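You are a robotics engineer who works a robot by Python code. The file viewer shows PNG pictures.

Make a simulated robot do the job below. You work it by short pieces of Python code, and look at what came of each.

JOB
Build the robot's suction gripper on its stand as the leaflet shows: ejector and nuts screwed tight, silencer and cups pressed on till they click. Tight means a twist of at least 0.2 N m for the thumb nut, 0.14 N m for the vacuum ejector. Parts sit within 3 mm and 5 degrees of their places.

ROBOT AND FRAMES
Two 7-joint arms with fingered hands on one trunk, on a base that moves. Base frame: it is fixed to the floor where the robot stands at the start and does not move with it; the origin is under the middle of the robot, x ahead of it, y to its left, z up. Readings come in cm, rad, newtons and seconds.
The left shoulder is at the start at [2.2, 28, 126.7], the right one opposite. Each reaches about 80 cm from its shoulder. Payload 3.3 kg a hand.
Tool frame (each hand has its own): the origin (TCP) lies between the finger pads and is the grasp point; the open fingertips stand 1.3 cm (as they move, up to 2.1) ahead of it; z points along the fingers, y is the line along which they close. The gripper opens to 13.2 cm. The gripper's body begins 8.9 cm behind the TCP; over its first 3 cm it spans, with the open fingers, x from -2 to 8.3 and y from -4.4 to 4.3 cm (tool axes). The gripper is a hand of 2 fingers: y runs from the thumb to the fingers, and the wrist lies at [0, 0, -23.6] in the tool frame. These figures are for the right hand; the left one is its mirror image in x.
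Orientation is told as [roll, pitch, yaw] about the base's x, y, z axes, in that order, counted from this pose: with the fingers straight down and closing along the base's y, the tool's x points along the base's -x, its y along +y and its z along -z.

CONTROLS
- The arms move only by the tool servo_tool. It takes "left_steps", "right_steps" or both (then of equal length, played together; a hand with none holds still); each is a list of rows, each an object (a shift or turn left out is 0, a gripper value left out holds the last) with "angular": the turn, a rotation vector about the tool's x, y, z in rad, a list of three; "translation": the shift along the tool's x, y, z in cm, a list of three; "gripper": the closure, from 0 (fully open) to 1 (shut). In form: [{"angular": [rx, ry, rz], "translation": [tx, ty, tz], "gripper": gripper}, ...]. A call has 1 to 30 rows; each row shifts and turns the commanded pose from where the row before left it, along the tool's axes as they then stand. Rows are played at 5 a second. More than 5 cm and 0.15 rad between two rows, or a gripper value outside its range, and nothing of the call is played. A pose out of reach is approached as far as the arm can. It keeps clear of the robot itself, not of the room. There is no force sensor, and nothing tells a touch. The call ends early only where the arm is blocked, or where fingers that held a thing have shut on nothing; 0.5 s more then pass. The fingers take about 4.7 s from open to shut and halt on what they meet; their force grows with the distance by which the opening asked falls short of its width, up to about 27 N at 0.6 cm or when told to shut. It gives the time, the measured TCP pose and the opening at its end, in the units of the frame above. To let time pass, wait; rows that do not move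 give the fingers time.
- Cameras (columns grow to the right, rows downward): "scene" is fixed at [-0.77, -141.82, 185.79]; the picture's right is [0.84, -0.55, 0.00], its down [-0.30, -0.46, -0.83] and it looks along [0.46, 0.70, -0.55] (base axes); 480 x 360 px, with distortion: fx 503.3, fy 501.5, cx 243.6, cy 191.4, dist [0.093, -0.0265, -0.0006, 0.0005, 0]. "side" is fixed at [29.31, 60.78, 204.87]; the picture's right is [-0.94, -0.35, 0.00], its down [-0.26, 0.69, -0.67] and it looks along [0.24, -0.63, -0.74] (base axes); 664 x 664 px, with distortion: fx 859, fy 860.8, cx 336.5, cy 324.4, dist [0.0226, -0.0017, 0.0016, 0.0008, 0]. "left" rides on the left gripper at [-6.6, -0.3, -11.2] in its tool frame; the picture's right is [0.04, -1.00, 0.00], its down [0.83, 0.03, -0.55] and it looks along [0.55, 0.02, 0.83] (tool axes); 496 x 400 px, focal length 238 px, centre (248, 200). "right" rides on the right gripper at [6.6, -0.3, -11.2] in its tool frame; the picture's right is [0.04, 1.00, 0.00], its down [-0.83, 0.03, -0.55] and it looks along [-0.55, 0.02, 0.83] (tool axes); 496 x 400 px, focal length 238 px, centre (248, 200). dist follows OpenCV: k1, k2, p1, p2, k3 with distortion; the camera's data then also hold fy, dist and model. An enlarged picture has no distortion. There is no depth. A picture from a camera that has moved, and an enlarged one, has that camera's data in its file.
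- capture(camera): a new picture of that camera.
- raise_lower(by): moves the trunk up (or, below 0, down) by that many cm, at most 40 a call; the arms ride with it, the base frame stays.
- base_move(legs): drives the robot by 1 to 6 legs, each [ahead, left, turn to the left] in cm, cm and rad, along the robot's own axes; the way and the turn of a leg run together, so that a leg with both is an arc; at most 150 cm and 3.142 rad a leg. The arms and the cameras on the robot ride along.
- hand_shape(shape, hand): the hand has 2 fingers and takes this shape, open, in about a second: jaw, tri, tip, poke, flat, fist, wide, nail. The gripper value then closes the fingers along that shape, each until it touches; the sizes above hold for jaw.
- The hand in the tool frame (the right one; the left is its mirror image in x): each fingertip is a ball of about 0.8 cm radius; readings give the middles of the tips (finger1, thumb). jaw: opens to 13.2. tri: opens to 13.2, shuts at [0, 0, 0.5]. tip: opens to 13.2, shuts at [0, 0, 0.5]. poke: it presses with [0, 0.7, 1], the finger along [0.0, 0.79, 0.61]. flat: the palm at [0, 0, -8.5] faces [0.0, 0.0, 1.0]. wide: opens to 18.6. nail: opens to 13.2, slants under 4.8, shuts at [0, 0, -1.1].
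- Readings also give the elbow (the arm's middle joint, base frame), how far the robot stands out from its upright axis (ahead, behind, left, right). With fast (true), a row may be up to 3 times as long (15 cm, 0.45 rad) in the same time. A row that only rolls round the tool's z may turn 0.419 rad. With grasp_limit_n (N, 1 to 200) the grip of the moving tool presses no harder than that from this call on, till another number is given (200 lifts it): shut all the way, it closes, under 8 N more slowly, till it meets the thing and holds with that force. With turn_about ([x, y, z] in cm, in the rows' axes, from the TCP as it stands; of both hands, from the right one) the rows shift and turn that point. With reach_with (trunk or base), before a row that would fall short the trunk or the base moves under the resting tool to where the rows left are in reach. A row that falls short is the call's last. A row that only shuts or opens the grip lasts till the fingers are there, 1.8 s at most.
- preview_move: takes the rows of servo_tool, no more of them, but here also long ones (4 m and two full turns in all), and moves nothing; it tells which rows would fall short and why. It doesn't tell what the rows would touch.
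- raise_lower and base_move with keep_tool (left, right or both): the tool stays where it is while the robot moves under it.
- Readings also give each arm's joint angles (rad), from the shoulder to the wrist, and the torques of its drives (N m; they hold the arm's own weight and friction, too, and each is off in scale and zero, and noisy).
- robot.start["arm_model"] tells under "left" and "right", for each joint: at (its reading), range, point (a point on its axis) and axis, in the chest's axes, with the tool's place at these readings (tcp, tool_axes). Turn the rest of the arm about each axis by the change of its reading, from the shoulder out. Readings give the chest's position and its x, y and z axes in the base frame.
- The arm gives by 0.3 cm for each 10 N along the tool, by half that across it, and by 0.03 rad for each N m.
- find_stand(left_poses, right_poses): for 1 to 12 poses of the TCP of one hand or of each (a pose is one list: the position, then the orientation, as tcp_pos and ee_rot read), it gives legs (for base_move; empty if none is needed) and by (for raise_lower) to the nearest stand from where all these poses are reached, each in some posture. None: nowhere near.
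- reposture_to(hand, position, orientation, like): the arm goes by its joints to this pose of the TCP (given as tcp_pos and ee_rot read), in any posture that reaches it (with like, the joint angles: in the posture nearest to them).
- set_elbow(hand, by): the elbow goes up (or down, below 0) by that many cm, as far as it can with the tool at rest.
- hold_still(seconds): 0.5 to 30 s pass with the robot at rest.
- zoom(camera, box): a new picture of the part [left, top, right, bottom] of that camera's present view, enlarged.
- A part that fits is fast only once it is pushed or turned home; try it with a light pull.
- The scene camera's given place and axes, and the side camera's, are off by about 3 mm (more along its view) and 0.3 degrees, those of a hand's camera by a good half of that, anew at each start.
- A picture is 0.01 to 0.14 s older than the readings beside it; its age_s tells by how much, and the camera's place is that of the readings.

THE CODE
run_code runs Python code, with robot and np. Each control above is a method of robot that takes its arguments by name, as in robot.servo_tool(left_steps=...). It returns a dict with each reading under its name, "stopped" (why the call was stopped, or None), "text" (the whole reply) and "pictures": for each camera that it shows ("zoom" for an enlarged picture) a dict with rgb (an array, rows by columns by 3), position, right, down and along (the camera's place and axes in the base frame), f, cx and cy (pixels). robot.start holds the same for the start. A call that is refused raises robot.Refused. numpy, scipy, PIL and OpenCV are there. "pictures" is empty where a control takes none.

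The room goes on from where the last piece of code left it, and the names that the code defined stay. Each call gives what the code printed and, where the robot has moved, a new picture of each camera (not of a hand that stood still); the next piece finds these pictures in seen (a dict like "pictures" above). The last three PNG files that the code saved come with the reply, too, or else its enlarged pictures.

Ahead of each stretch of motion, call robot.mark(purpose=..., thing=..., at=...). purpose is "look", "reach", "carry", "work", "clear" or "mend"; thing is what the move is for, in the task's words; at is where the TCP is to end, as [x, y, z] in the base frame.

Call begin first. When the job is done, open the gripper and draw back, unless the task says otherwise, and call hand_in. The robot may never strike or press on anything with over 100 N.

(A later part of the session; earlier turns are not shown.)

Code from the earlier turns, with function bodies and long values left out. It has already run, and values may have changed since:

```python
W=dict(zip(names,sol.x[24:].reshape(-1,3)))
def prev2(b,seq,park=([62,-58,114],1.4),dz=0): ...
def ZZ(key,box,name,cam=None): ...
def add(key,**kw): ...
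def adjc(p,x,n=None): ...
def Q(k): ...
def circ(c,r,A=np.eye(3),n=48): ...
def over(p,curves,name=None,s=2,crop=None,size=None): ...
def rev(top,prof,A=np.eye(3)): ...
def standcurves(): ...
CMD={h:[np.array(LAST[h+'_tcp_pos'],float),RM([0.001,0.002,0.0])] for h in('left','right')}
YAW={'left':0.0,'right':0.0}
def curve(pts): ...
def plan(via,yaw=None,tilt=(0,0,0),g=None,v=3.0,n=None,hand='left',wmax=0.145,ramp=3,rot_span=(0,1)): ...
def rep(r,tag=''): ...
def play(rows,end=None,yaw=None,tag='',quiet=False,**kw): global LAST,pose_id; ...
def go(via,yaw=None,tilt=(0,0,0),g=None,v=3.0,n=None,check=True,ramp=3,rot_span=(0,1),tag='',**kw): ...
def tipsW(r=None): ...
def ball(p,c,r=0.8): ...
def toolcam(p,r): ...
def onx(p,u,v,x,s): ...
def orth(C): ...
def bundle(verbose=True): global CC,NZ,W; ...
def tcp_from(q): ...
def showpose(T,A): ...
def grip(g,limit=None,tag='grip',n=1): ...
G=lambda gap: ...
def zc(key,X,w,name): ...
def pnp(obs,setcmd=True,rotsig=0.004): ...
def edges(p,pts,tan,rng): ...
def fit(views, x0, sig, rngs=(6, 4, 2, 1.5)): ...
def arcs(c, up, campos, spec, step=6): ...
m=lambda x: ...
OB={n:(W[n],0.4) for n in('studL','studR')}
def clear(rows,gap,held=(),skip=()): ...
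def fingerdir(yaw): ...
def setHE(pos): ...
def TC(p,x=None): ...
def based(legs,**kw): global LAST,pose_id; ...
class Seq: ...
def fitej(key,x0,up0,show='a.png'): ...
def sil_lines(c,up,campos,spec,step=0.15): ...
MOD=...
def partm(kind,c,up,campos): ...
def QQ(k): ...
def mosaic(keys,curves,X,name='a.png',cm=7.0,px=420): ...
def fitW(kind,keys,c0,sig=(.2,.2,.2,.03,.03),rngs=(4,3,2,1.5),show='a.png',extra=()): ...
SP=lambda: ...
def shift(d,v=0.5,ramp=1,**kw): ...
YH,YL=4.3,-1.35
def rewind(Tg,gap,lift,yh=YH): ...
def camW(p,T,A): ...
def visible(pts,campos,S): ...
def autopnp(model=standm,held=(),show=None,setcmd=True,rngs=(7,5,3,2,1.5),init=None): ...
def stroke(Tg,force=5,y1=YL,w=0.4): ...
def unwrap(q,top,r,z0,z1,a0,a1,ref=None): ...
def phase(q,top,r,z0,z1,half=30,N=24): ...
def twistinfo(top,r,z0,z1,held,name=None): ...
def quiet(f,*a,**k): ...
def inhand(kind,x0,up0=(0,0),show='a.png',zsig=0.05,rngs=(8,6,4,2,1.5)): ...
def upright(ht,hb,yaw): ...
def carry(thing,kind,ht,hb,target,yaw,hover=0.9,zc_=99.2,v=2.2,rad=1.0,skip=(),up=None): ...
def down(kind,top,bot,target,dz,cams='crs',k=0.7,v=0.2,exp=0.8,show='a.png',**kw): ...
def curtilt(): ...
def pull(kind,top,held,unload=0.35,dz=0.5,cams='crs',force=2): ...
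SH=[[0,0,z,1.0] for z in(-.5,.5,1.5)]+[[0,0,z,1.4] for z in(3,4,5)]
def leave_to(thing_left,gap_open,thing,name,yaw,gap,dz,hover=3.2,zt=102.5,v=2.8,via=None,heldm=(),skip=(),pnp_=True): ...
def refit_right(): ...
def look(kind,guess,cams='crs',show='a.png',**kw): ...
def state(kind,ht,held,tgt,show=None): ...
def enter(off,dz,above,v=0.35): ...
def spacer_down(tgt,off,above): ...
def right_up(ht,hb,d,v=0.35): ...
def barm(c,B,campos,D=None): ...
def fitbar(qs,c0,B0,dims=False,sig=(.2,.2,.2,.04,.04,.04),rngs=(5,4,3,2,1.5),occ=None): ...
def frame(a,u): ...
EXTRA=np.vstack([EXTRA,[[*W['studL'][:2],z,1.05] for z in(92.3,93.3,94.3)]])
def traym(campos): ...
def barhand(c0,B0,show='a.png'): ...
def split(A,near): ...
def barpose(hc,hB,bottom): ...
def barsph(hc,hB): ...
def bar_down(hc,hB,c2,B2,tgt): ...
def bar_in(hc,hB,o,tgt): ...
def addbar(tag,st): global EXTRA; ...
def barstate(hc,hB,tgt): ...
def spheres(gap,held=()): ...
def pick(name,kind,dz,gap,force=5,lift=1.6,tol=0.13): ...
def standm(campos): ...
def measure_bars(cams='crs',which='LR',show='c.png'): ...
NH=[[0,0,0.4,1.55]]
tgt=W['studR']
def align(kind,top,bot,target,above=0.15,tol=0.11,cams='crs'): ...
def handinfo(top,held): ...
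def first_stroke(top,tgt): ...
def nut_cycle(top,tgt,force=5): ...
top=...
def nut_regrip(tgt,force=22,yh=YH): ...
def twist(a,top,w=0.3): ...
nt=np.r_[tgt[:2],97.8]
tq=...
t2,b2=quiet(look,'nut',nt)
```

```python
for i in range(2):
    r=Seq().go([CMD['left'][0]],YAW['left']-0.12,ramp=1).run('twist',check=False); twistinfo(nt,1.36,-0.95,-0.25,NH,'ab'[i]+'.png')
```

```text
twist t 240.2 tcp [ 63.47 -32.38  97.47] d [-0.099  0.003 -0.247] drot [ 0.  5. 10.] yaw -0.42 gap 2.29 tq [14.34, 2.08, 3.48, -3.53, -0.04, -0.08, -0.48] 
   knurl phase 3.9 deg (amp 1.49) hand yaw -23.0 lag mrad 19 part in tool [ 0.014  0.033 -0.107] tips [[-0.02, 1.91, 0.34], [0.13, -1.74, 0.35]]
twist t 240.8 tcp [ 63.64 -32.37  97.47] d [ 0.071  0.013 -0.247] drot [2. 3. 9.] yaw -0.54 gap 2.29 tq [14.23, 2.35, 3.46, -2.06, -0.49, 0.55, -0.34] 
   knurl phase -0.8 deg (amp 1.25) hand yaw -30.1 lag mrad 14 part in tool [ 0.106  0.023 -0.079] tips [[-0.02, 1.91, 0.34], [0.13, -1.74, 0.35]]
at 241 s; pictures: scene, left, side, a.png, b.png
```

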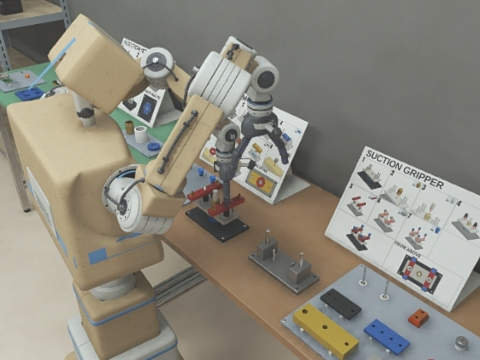

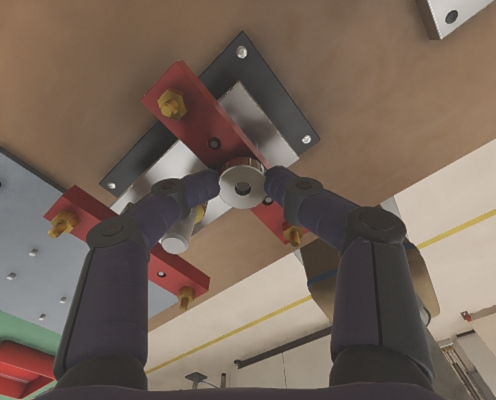

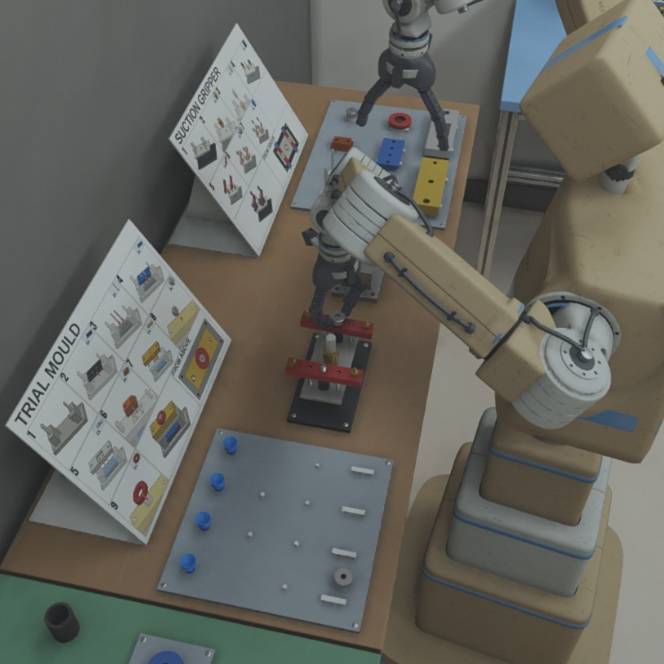

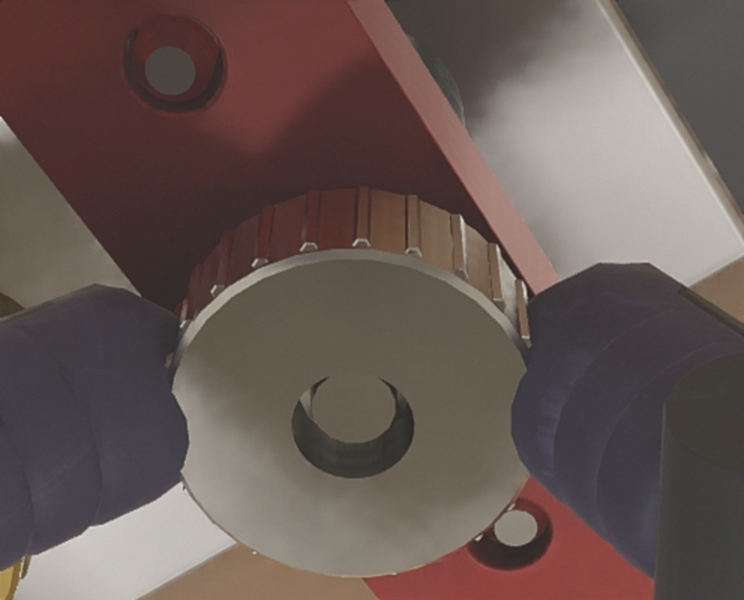

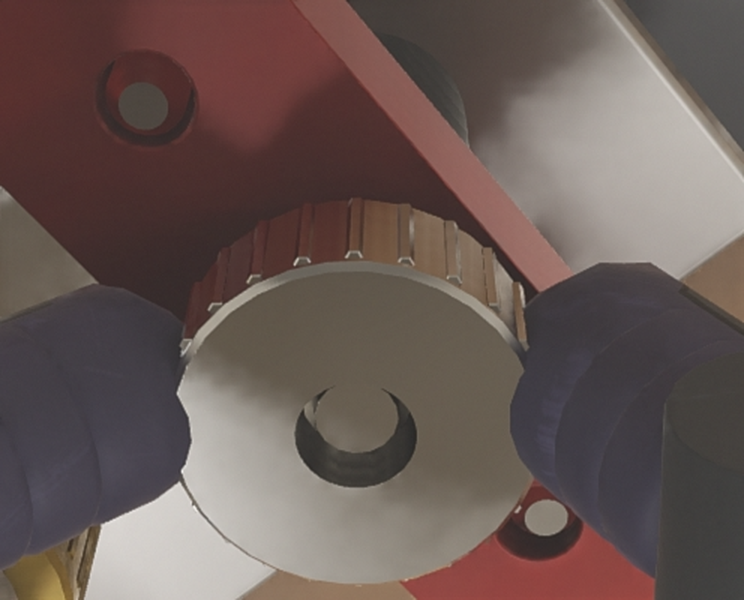

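```python
r=Seq().go([CMD['left'][0]],YAW['left']-0.1,ramp=1).run('twist',check=False); twistinfo(nt,1.36,-0.95,-0.25,NH,'a.png')
```

```text
twist t 241.4 tcp [ 63.76 -32.56  97.66] d [ 0.191 -0.177 -0.057] drot [1. 0. 4.] yaw -0.64 gap 2.24 tq [12.94, 2.92, 2.68, -0.82, -1.49, 1.16, -0.26] 
   knurl phase -1.6 deg (amp 1.45) hand yaw -36.3 lag mrad 6 part in tool [ 0.331  0.044 -0.077] tips [[0.05, 1.81, 0.4], [0.01, -1.65, 0.46]]
at 241 s; pictures: scene, left, side, a.png
```

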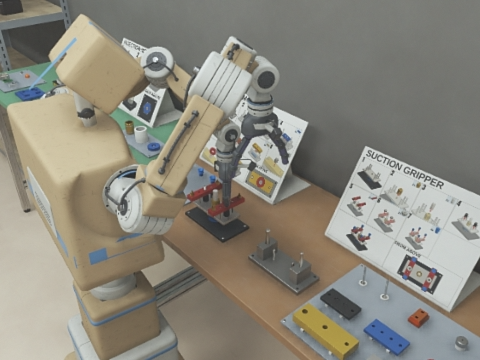

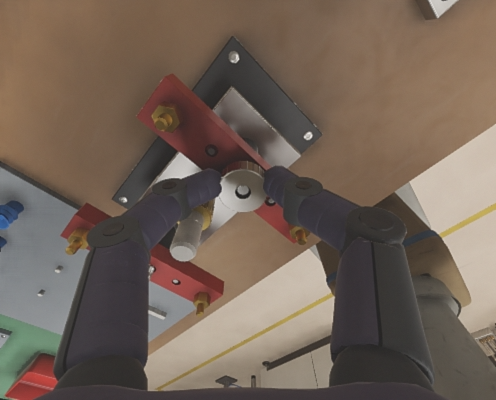

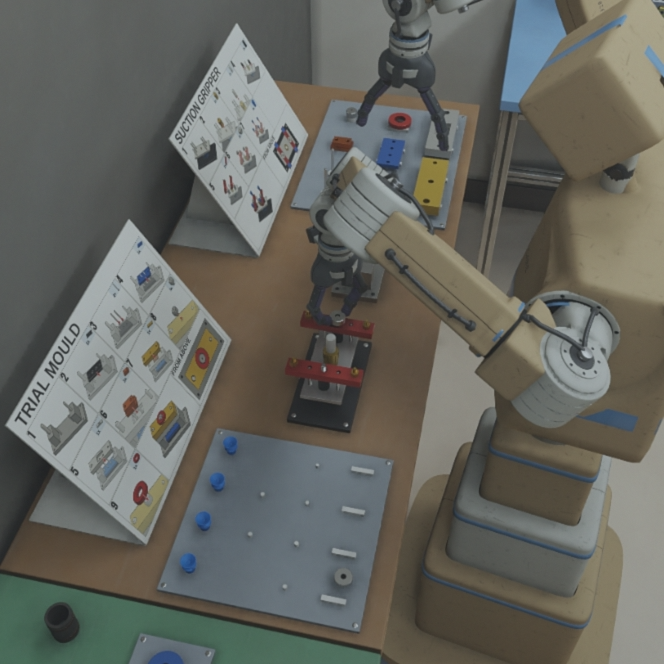

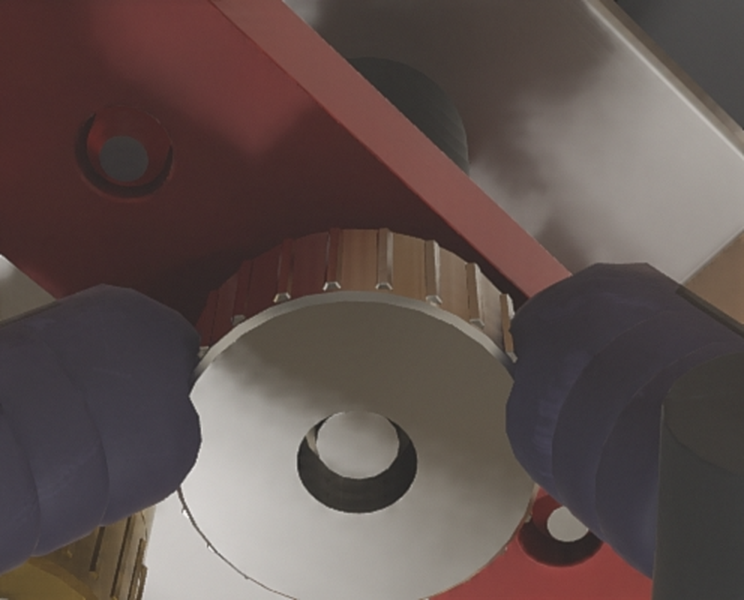

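```python
OB['nutR']=(nt.copy(),1.38); EXTRA=np.vstack([EXTRA,[[nt[0],nt[1],97.2,1.4]]])
T=CMD['left'][0]; robot.mark(purpose="clear",thing="thumb nut",at=[float(T[0]),float(T[1]),102.0]); Seq().grip(G(3.6)).run('open',check=False)
twistinfo(nt,1.36,-0.95,-0.25,NH)
quiet(autopnp,held=NH); T=CMD['left'][0]; p=W['nutB']; robot.mark(purpose="reach",thing="thumb nut",at=[float(p[0]),float(p[1]),88.4])
s=Seq().go([T+[0,0,2],T+[0,0,5],[56,-10,100],p+[1,0,6],p+[0,0,2.3]],1.75,v=2.8,rot_span=(0.15,1))
assert clear(s.rows,3.5)>0.15
s.run('reach'); ht,hb=pick('nutB','nut',-0.24,3.6)
t2,b2=look('nut',nt,'cr'); print(b2-W['studR'])
```

```text
open t 242.4 tcp [ 63.53 -32.16  97.5 ] d [-0.039  0.223 -0.217] drot [4. 6. 1.] yaw -0.64 gap 3.68 tq [13.47, 1.93, 3.77, -3.31, 0.08, -0.09, -0.08] 
   knurl phase -1.4 deg (amp 2.29) hand yaw -36.5 lag mrad 3 part in tool [-0.024 -0.031 -0.106] tips [[0.02, 2.62, 0.38], [-0.02, -2.56, 0.47]]
20 rows; clearance [('nutR', (0.3, 0)), ('barR-2', (0.57, 0)), ('barR2', (0.58, 0)), ('barR-3', (0.86, 0))]
reach t 247.5 tcp [48.2   7.32 90.79] d [ 0.277  0.033 -0.15 ] drot [-6.  3. -8.] yaw 1.75 gap 3.68 tq [7.48, -3.95, 5.0, 0.11, -0.04, -0.05, -0.11] 
down t 248.7 tcp [47.89  7.27 88.37] d [-0.102 -0.025 -0.03 ] drot [ 8. -5. -0.] yaw 1.75 gap 3.68 tq [7.15, -2.45, 4.35, 0.54, 0.09, -0.16, -0.09] 
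part in tool [-0.058  0.028 -0.142]
grip t 250.0 tcp [47.87  7.27 88.37] d [-0.092  0.033 -0.128] drot [-6. -4.  0.] yaw 1.75 gap 2.32 tq [7.45, -2.61, 4.61, 0.38, 0.03, -0.13, -0.11] 
[[-0.04, 2.06, 0.52], [0.03, -1.98, 0.5]]
in hand: top [-0.1    0.09  -0.125] tilt deg [-2.058 -0.653] bottom [-0.042  0.108  1.474]
lift t 251.0 tcp [47.95  7.24 89.9 ] d [-0.012  0.003 -0.198] drot [-6. -4.  0.] yaw 1.75 gap 2.32 tq [7.65, -2.39, 4.73, -0.16, -0.06, -0.02, -0.15] 
in hand: top [-0.111  0.093 -0.135] tilt deg [-2.68  -0.273] bottom [-0.036  0.1    1.463]
right cam shift [-0.065  0.147 -0.023]
fit [ 63.553 -32.469  97.839   0.016  -0.025] sd [0.004 0.01  0.011 0.006 0.005] n 253 med px 0.34
nut top [ 63.553 -32.469  97.839] bottom [ 63.527 -32.428  96.24 ] tilt deg [ 0.934 -1.459]
[-0.035 -0.038 -1.254]
at 251 s; pictures: scene, left, side, b.png, a.png
```

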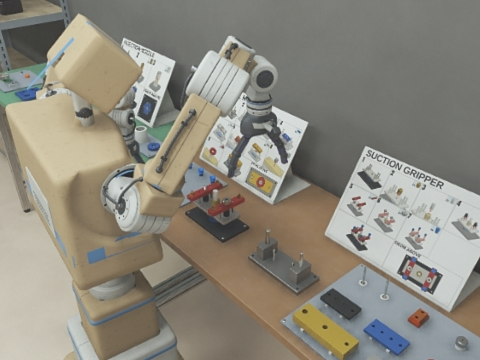

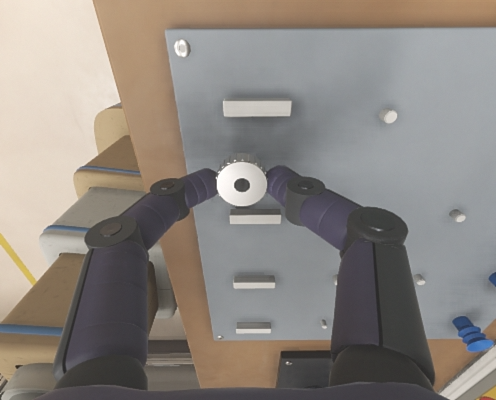

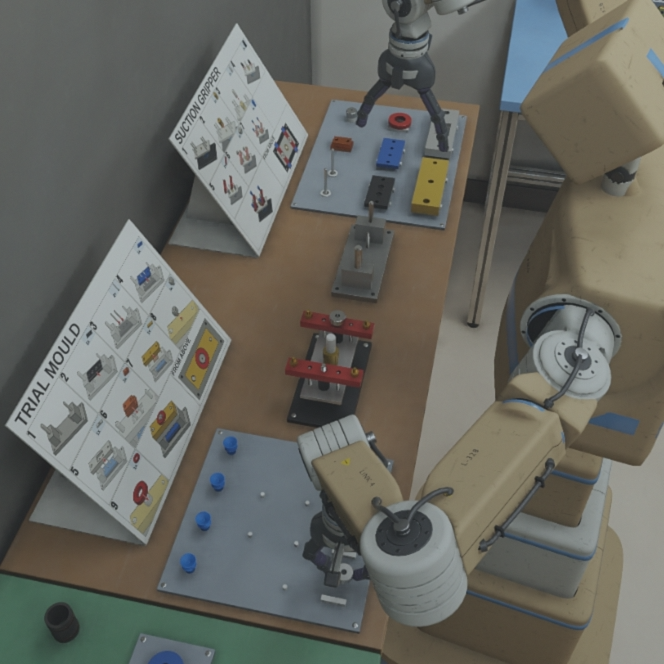

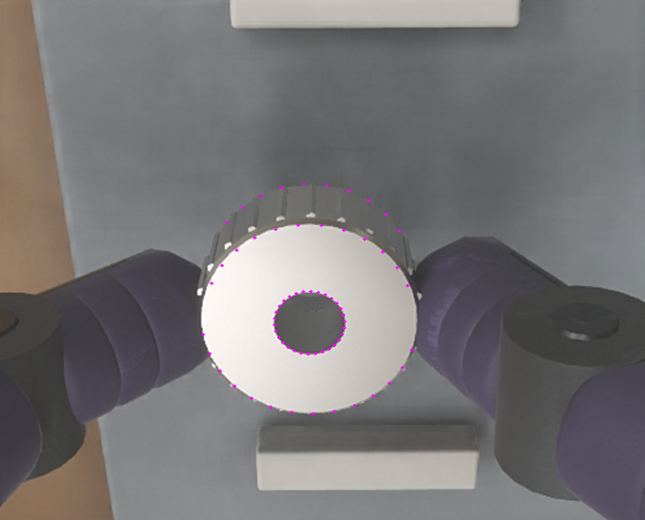

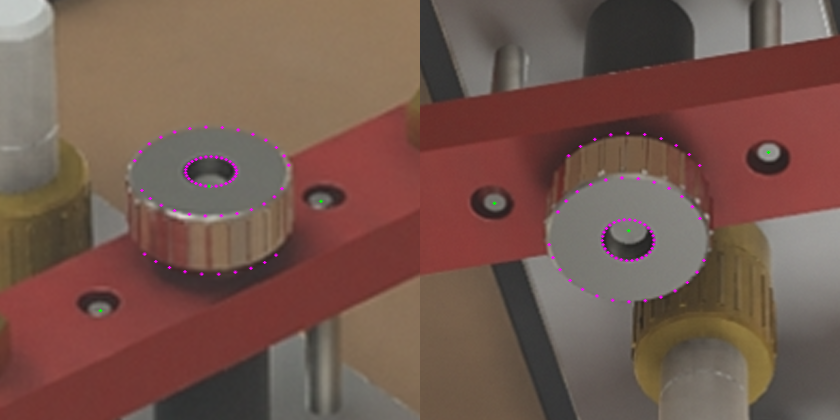

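```python
ht,hb=np.array([-0.09,0.09,-0.14]),np.array([-0.06,0.09,1.46])
tgt=W['studL']; T=CMD['left'][0]
r=carry("thumb nut",'nut',ht,hb,tgt,4.2,zc_=100.2,rad=0.9,up=[T+[0,0,2.5],T+[4,-4,8]])
Tw,Aw=quiet(autopnp,held=NH,setcmd=False); print('by hand',Tw+Aw@hb-tgt)
top,bot=look('nut',Tw+Aw@ht); print(bot-tgt)
```

```text
22 rows; clearance [('studL', (0.49, 21)), ('barL0', (1.83, 21)), ('barL-2', (1.85, 21)), ('barL2', (1.86, 21))]
carry t 256.5 tcp [ 61.94 -21.34  99.79] d [-0.035  0.257 -0.061] drot [-5.  0. -1.] yaw 4.20 gap 2.32 tq [13.57, 0.79, 5.12, -2.17, 0.13, -0.09, -0.12] 
by hand [-0.022  0.142  0.969]
right cam shift [-0.037  0.033  0.003]
fit [ 61.978 -21.6   100.082  -0.006   0.008] sd [0.002 0.002 0.002 0.004 0.003] n 381 med px 0.24
nut top [ 61.978 -21.6   100.082] bottom [ 61.988 -21.612  98.482] tilt deg [-0.334  0.445]
[-0.023  0.104  0.989]
at 257 s; pictures: scene, left, side, a.png
```

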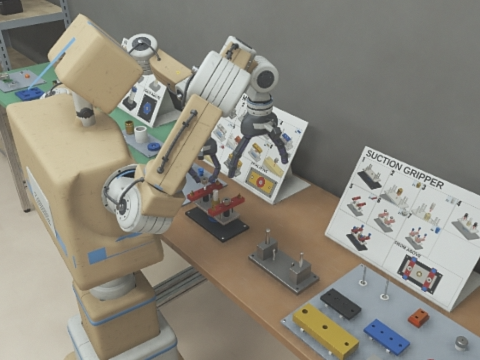

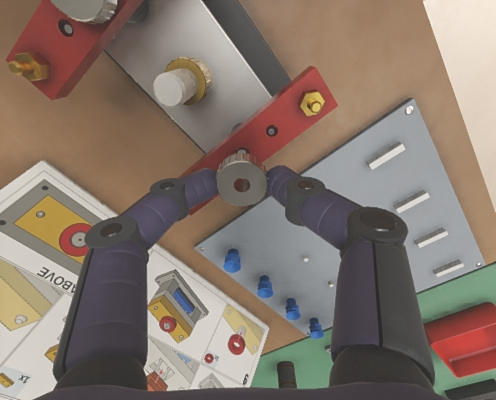

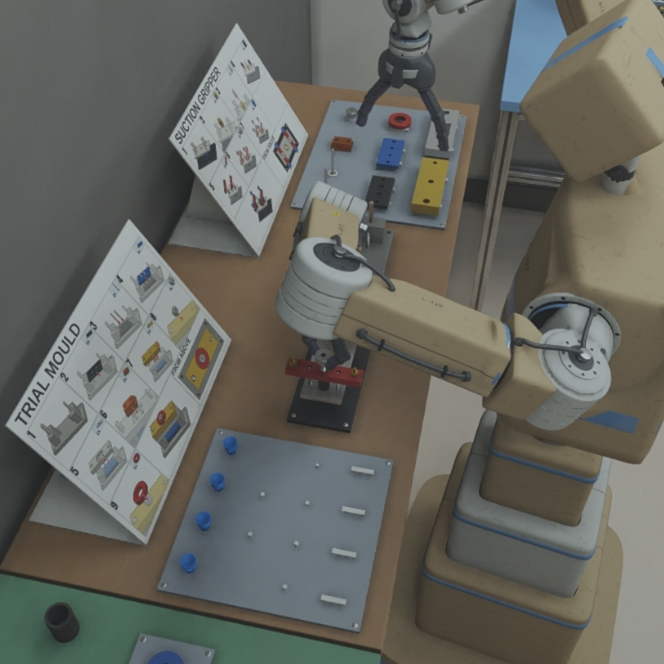

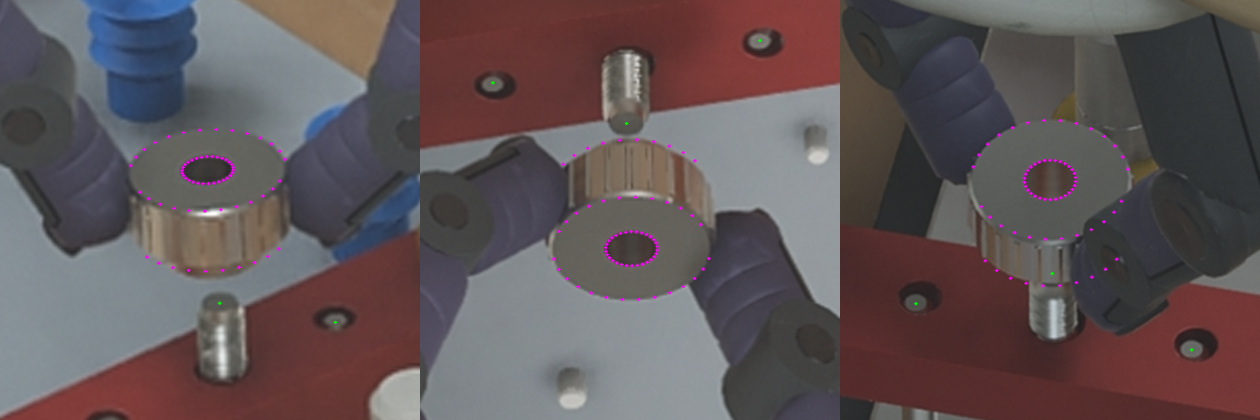

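```python
top,bot=align('nut',top,bot,tgt)
top,bot=down('nut',top,bot,tgt,tgt[2]-0.96-bot[2],k=0.5,exp=0.87); HIDE={'studR','studL'}; handinfo(top,NH)
assert bot[2]-tgt[2]<-0.72 and np.linalg.norm((bot-tgt)[:2])<0.06
robot.mark(purpose="work",thing="thumb nut",at=[float(tgt[0]),float(tgt[1]),97.7])
z0=top[2]; top,bot=first_stroke(top,tgt); assert z0-top[2]>0.07
for i in range(3):
    z0=top[2]; top,bot=nut_cycle(top,tgt)
    if z0-top[2]<0.075: break
```

```text
align t 257.4 tcp [ 61.88 -21.44  98.89] d [-0.112  0.23  -0.122] drot [-3. -1.  0.] yaw 4.20 gap 2.32 tq [13.7, 0.36, 5.25, -1.94, 0.15, -0.1, -0.1] 
   bottom-target [-0.03  -0.014  0.155] tilt [-0.126  0.501]
down t 258.9 tcp [ 61.94 -21.56  98.01] d [-0.067  0.103  0.113] drot [-5. -3. -1.] yaw 4.20 gap 2.37 tq [12.57, 0.55, 4.01, -1.27, -0.18, -0.01, -0.16] 
   bottom-target [-0.013 -0.009 -0.797] tilt [ 0.453 -0.202] tips [[-0.04, 2.06, 0.52], [-0.06, -1.84, 0.29]]
   top in tool [-0.13   0.123 -0.233] hand-cmd [-0.041  0.102  0.164]
18 rows; clearance [('silOn', (0.38, 3)), ('barL2', (0.44, 0)), ('barL-2', (0.46, 0)), ('barL-3', (0.47, 8))]
stroke t 262.8 tcp [ 61.9  -21.55  97.87] d [-0.136  0.215 -0.057] drot [-2.  3. -5.] yaw -1.35 gap 2.31 tq [13.55, 1.06, 2.45, -2.49, -0.71, 0.17, -0.14] 
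[2.11, 0.082, -2.292, 1.791, -0.815, 0.382, -2.838]
   sank 0.10255380991151242 bottom-target [ 0.01 -0.02 -0.9 ]
   top in tool [-0.025  0.037 -0.245] hand-cmd [-0.073  0.059  0.021]
18 rows; clearance [('barL2', (0.53, 17)), ('barL-2', (0.55, 17)), ('barL3', (0.58, 0)), ('barL-3', (0.61, 0))]
   hand-goal [ 0.033  0.065 -0.032]
stroke t 272.3 tcp [ 61.96 -21.54  97.78] d [-0.061  0.157 -0.153] drot [-4. -5. -4.] yaw -1.35 gap 2.44 tq [14.96, 1.01, 3.97, -3.64, 0.06, -0.47, -0.15] 
   sank 0.112 bottom-target [ 0.019 -0.019 -1.012]
   top in tool [-0.017 -0.043 -0.173] hand-cmd [ 0.026 -0.    -0.025]
18 rows; clearance [('barL2', (0.42, 17)), ('barL-2', (0.44, 17)), ('barL3', (0.52, 17)), ('barL-3', (0.54, 17))]
   hand-goal [-0.075  0.006  0.053]
stroke t 281.5 tcp [ 61.99 -21.73  97.6 ] d [ 0.002 -0.015 -0.247] drot [-12.  -5.  -2.] yaw -1.35 gap 2.34 tq [13.95, 1.73, 3.51, -2.82, -0.09, -0.19, -0.15] 
   sank 0.106 bottom-target [ 0.015 -0.022 -1.117]
   top in tool [ 0.021 -0.048 -0.216] hand-cmd [ 0.069 -0.019 -0.088]
18 rows; clearance [('barL2', (0.32, 17)), ('barL-2', (0.34, 17)), ('barL3', (0.39, 0)), ('barL-3', (0.42, 0))]
   hand-goal [0.013 0.058 0.042]
stroke t 290.9 tcp [ 61.96 -21.56  97.59] d [-0.055  0.14  -0.147] drot [-11.   1.  -2.] yaw -1.35 gap 2.11 tq [14.54, 1.31, 3.79, -4.07, -0.2, -0.46, -0.19] 
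   sank 0.110 bottom-target [ 0.014 -0.02  -1.228]
   top in tool [ 0.06   0.001 -0.148] hand-cmd [ 0.005 -0.081 -0.02 ]
at 291 s; pictures: scene, left, side, a.png
```

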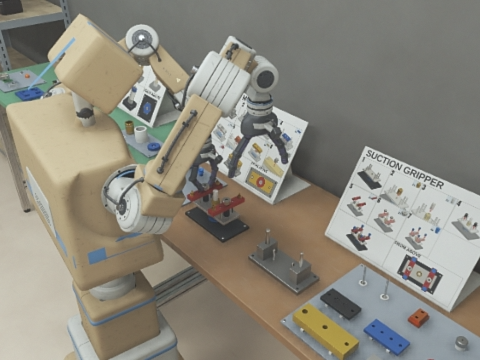

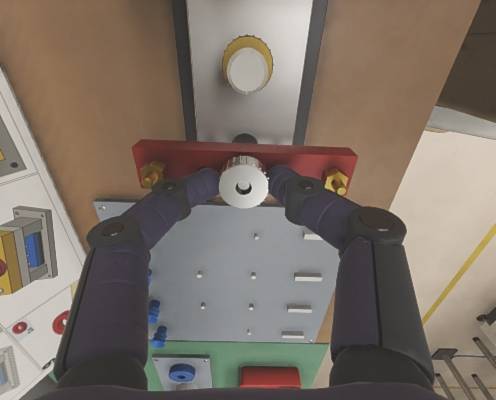

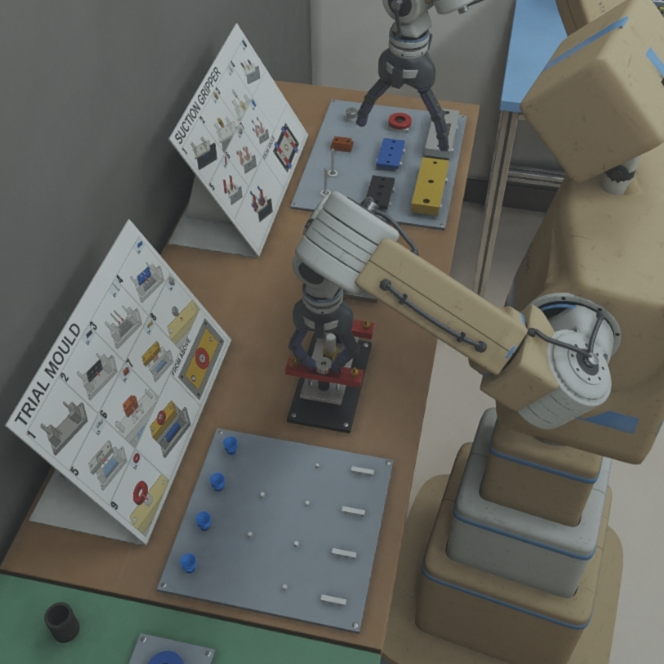

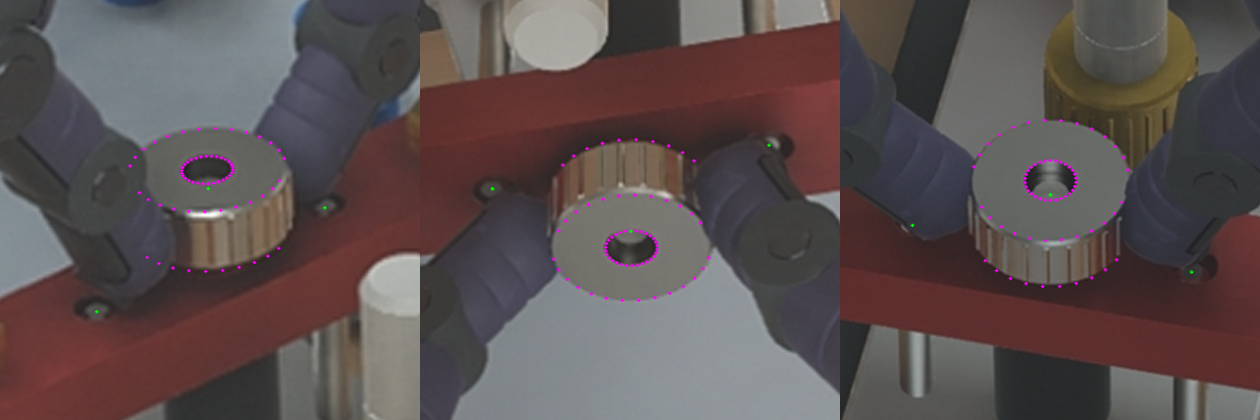

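```python
ntL=np.r_[tgt[:2],97.8]
nut_regrip(tgt,5); tq=twist(3.2,ntL,0.35)
r=Seq().grip(1,3).run('squeeze',check=False,grasp_limit_n=22); twistinfo(ntL,1.36,-0.95,-0.25,NH)
hist=[]
while YAW['left']>-1.1:
    tq=twist(0.35 if tq<0.15 else 0.15,ntL); hist.append(tq)
    if len(hist)>1 and min(hist[-2:])>0.24 and np.mean(hist[-2:])>0.275: break
    if max(hist)>0.25 and tq<max(hist)-0.1: break
print(np.round(hist,3))
```

```text
18 rows; clearance [('barL2', (0.22, 17)), ('barL-2', (0.24, 17)), ('barL3', (0.34, 17)), ('barL-3', (0.36, 17))]
rewind t 295.7 tcp [ 61.88 -21.59  97.56] d [-0.131  0.127 -0.12 ] drot [2. 0. 4.] yaw 4.30 gap 3.4 tq [13.82, 0.76, 5.34, -1.36, 0.04, -0.12, -0.1] 
   hand-goal [-0.034  0.     0.043]
grip t 297.1 tcp [ 61.9  -21.56  97.51] d [-0.101  0.157 -0.183] drot [-10.  -1.   0.] yaw 4.30 gap 2.32 tq [14.16, 0.09, 5.57, -1.87, 0.34, 0.09, -0.19] 
twist t 299.7 tcp [ 61.94 -21.7   97.59] d [-0.061  0.017 -0.103] drot [-10.  -2.   1.] yaw 1.10 gap 2.17 tq [14.86, 1.7, 3.67, -2.85, -0.47, -0.45, -0.17] 
   knurl phase 1.3 deg (amp 1.34) hand yaw 63.7 lag mrad 11 part in tool [-0.004 -0.067 -0.074] tips [[-0.03, 1.77, 0.51], [0.02, -1.98, 0.56]]
squeeze t 300.4 tcp [ 61.86 -21.68  97.46] d [-0.141  0.037 -0.233] drot [-9.  0.  1.] yaw 1.10 gap 2.19 tq [14.33, 0.86, 3.87, -2.3, -0.78, 0.32, -0.21] 
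   knurl phase -3.5 deg (amp 1.62) hand yaw 63.2 lag mrad 3 part in tool [ 0.02  -0.036 -0.14 ] tips [[-0.05, 1.81, 0.5], [-0.02, -1.86, 0.33]]
twist t 301.6 tcp [ 61.86 -21.67  97.46] d [-0.141  0.047 -0.233] drot [-11.   2.   2.] yaw 0.75 gap 2.19 tq [14.6, 1.9, 3.99, -2.46, -0.44, -0.18, -0.16] 
   knurl phase 5.8 deg (amp 1.74) hand yaw 43.3 lag mrad 6 part in tool [ 0.017 -0.005 -0.159] tips [[-0.05, 1.81, 0.5], [-0.02, -1.86, 0.33]]
twist t 302.8 tcp [ 61.88 -21.65  97.46] d [-0.121  0.067 -0.233] drot [-9. -2.  2.] yaw 0.40 gap 2.14 tq [14.83, 0.87, 3.89, -3.69, -0.62, -0.44, -0.27] 
   knurl phase 2.2 deg (amp 0.70) hand yaw 23.2 lag mrad 5 part in tool [ 0.013 -0.028 -0.188] tips [[-0.05, 1.81, 0.5], [-0.02, -1.86, 0.33]]
twist t 304.0 tcp [ 61.98 -21.53  97.49] d [-0.021  0.187 -0.203] drot [-9. -4.  2.] yaw 0.05 gap 2.15 tq [13.93, 1.51, 3.68, -2.9, -0.45, 0.07, -0.26] 
   knurl phase -0.0 deg (amp 0.61) hand yaw 3.6 lag mrad 12 part in tool [ 0.011 -0.056 -0.131] tips [[-0.04, 1.72, 0.49], [-0.02, -1.86, 0.33]]
twist t 304.9 tcp [ 62.   -21.53  97.49] d [-0.001  0.187 -0.203] drot [-11.  -3.   3.] yaw -0.30 gap 2.15 tq [13.98, 1.18, 3.71, -2.52, -0.23, -0.13, -0.29] 
   knurl phase 1.3 deg (amp 0.49) hand yaw -16.4 lag mrad 14 part in tool [ 0.018 -0.074 -0.144] tips [[-0.04, 1.72, 0.49], [-0.02, -1.86, 0.33]]
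twist t 305.8 tcp [ 61.96 -21.52  97.51] d [-0.041  0.197 -0.183] drot [-11.  -0.   8.] yaw -0.45 gap 2.15 tq [13.48, 0.6, 3.71, -2.86, -0.3, -0.07, -0.36] 
   knurl phase -2.7 deg (amp 2.09) hand yaw -24.6 lag mrad 20 part in tool [-0.046 -0.071 -0.121] tips [[-0.04, 1.72, 0.49], [-0.02, -1.86, 0.33]]
twist t 306.6 tcp [ 61.99 -21.52  97.53] d [-0.011  0.197 -0.163] drot [-9. -1.  6.] yaw -0.60 gap 2.15 tq [14.4, 0.9, 3.65, -2.51, -0.53, 0.03, -0.38] 
   knurl phase 6.4 deg (amp 3.67) hand yaw -33.0 lag mrad 24 part in tool [-0.026 -0.063 -0.112] tips [[-0.04, 1.72, 0.49], [-0.02, -1.86, 0.33]]
twist t 307.5 tcp [ 62.03 -21.56  97.53] d [ 0.029  0.157 -0.163] drot [-10.  -2.   8.] yaw -0.75 gap 2.14 tq [13.76, 0.53, 3.85, -3.13, -0.14, -0.46, -0.42] 
   knurl phase 0.9 deg (amp 2.87) hand yaw -42.2 lag mrad 13 part in tool [ 0.008 -0.052 -0.057] tips [[0.0, 1.77, 0.49], [-0.02, -1.86, 0.33]]
twist t 308.2 tcp [ 62.25 -21.91  97.63] d [ 0.249 -0.193 -0.063] drot [-12.  -2.  10.] yaw -0.90 gap 2.08 tq [13.8, 1.53, 2.14, -0.37, -1.64, 0.98, -0.3] 
   knurl phase 0.5 deg (amp 3.42) hand yaw -50.4 lag mrad 20 part in tool [ 0.325 -0.059 -0.163] tips [[0.02, 1.66, 0.48], [-0.02, -1.86, 0.33]]
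[0.035 0.145 0.135 0.165 0.235 0.255 0.295 0.175]
at 308 s; pictures: scene, left, side, b.png
```

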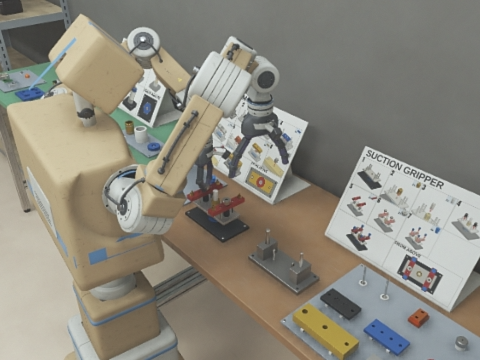

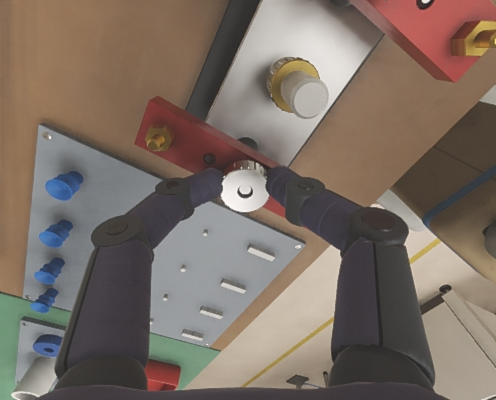

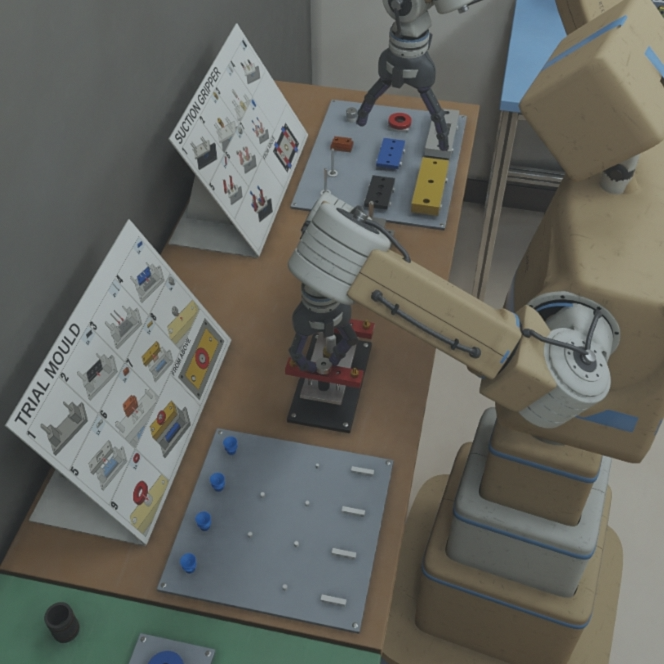

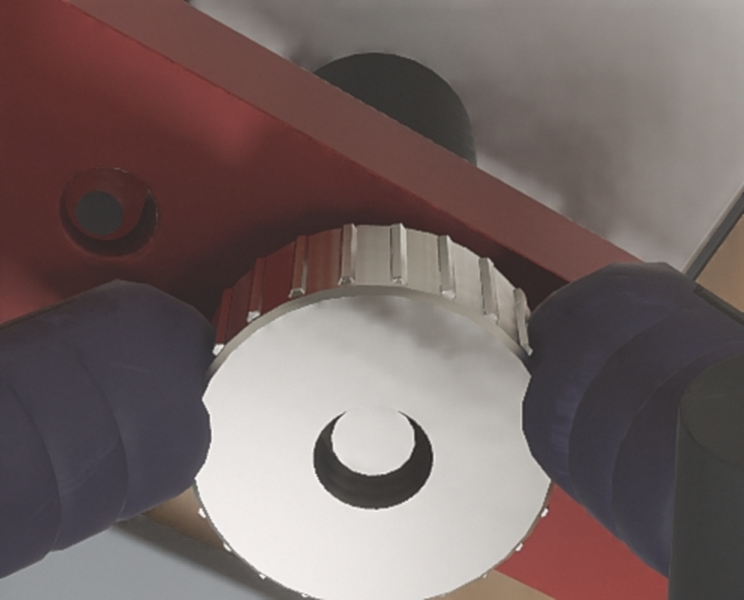

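```python
import inspect
print(MOD['cup'], NH, SH)
print({k:(v[0].round(2),v[1]) for k,v in OB.items() if k.startswith(('cup','peg','nip','nut','sil','hex'))})
for c in ['scene','side','right']:
    r=robot.capture(camera=c)
    from PIL import Image
    Image.fromarray(r['pictures'][c]['rgb']).save(c+'.png')
```

```text
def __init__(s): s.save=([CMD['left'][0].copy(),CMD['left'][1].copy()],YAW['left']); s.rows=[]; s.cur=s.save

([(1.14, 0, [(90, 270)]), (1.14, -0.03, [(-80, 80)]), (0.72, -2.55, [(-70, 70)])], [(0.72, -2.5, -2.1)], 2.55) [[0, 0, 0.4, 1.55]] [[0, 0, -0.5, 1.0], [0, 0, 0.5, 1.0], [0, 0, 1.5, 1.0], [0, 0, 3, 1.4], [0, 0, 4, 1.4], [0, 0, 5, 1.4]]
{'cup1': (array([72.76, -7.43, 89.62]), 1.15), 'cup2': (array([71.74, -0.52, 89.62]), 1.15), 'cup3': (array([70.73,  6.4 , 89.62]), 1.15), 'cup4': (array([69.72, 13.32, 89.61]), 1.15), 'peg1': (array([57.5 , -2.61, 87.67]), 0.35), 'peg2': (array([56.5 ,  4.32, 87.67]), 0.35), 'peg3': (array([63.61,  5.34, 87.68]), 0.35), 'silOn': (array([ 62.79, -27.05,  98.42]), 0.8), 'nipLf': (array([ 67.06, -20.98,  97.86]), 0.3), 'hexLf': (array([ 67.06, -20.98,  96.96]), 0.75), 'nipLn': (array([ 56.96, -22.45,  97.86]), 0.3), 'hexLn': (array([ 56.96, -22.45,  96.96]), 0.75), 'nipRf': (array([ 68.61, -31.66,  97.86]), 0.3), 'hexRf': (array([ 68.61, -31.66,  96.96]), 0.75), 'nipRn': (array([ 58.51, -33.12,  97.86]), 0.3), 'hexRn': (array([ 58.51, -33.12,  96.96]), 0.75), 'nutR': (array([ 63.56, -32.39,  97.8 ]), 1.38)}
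at 308 s; pictures: scene.png, side.png, right.png
```

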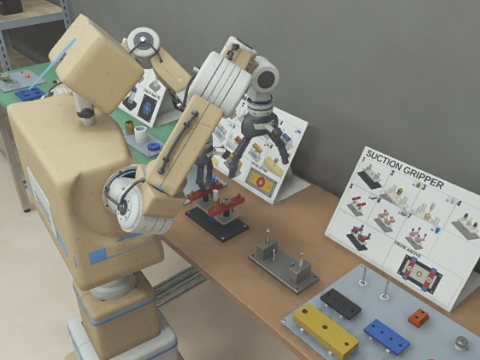

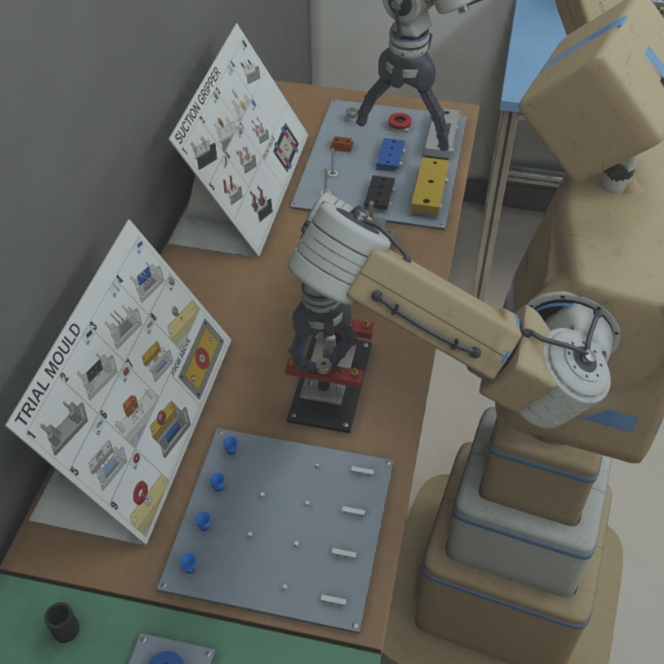

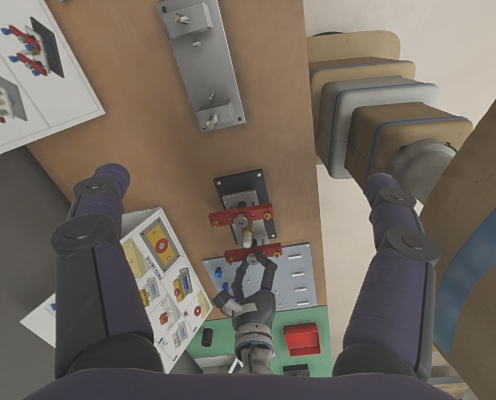

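```python
r=robot.zoom(camera='scene',box=[325,145,480,310]); Image.fromarray(r['pictures']['zoom']['rgb']).resize((1000,int(1000*r['pictures']['zoom']['rgb'].shape[0]/r['pictures']['zoom']['rgb'].shape[1])),Image.LANCZOS).save('a.png')
r=robot.zoom(camera='side',box=[175,420,275,520]); Image.fromarray(r['pictures']['zoom']['rgb']).save('b.png')
r=robot.zoom(camera='right',box=[0,10,90,100]); Image.fromarray(r['pictures']['zoom']['rgb']).resize((800,800),Image.LANCZOS).save('c.png')
```

```text
at 308 s; pictures: a.png, b.png, c.png
```

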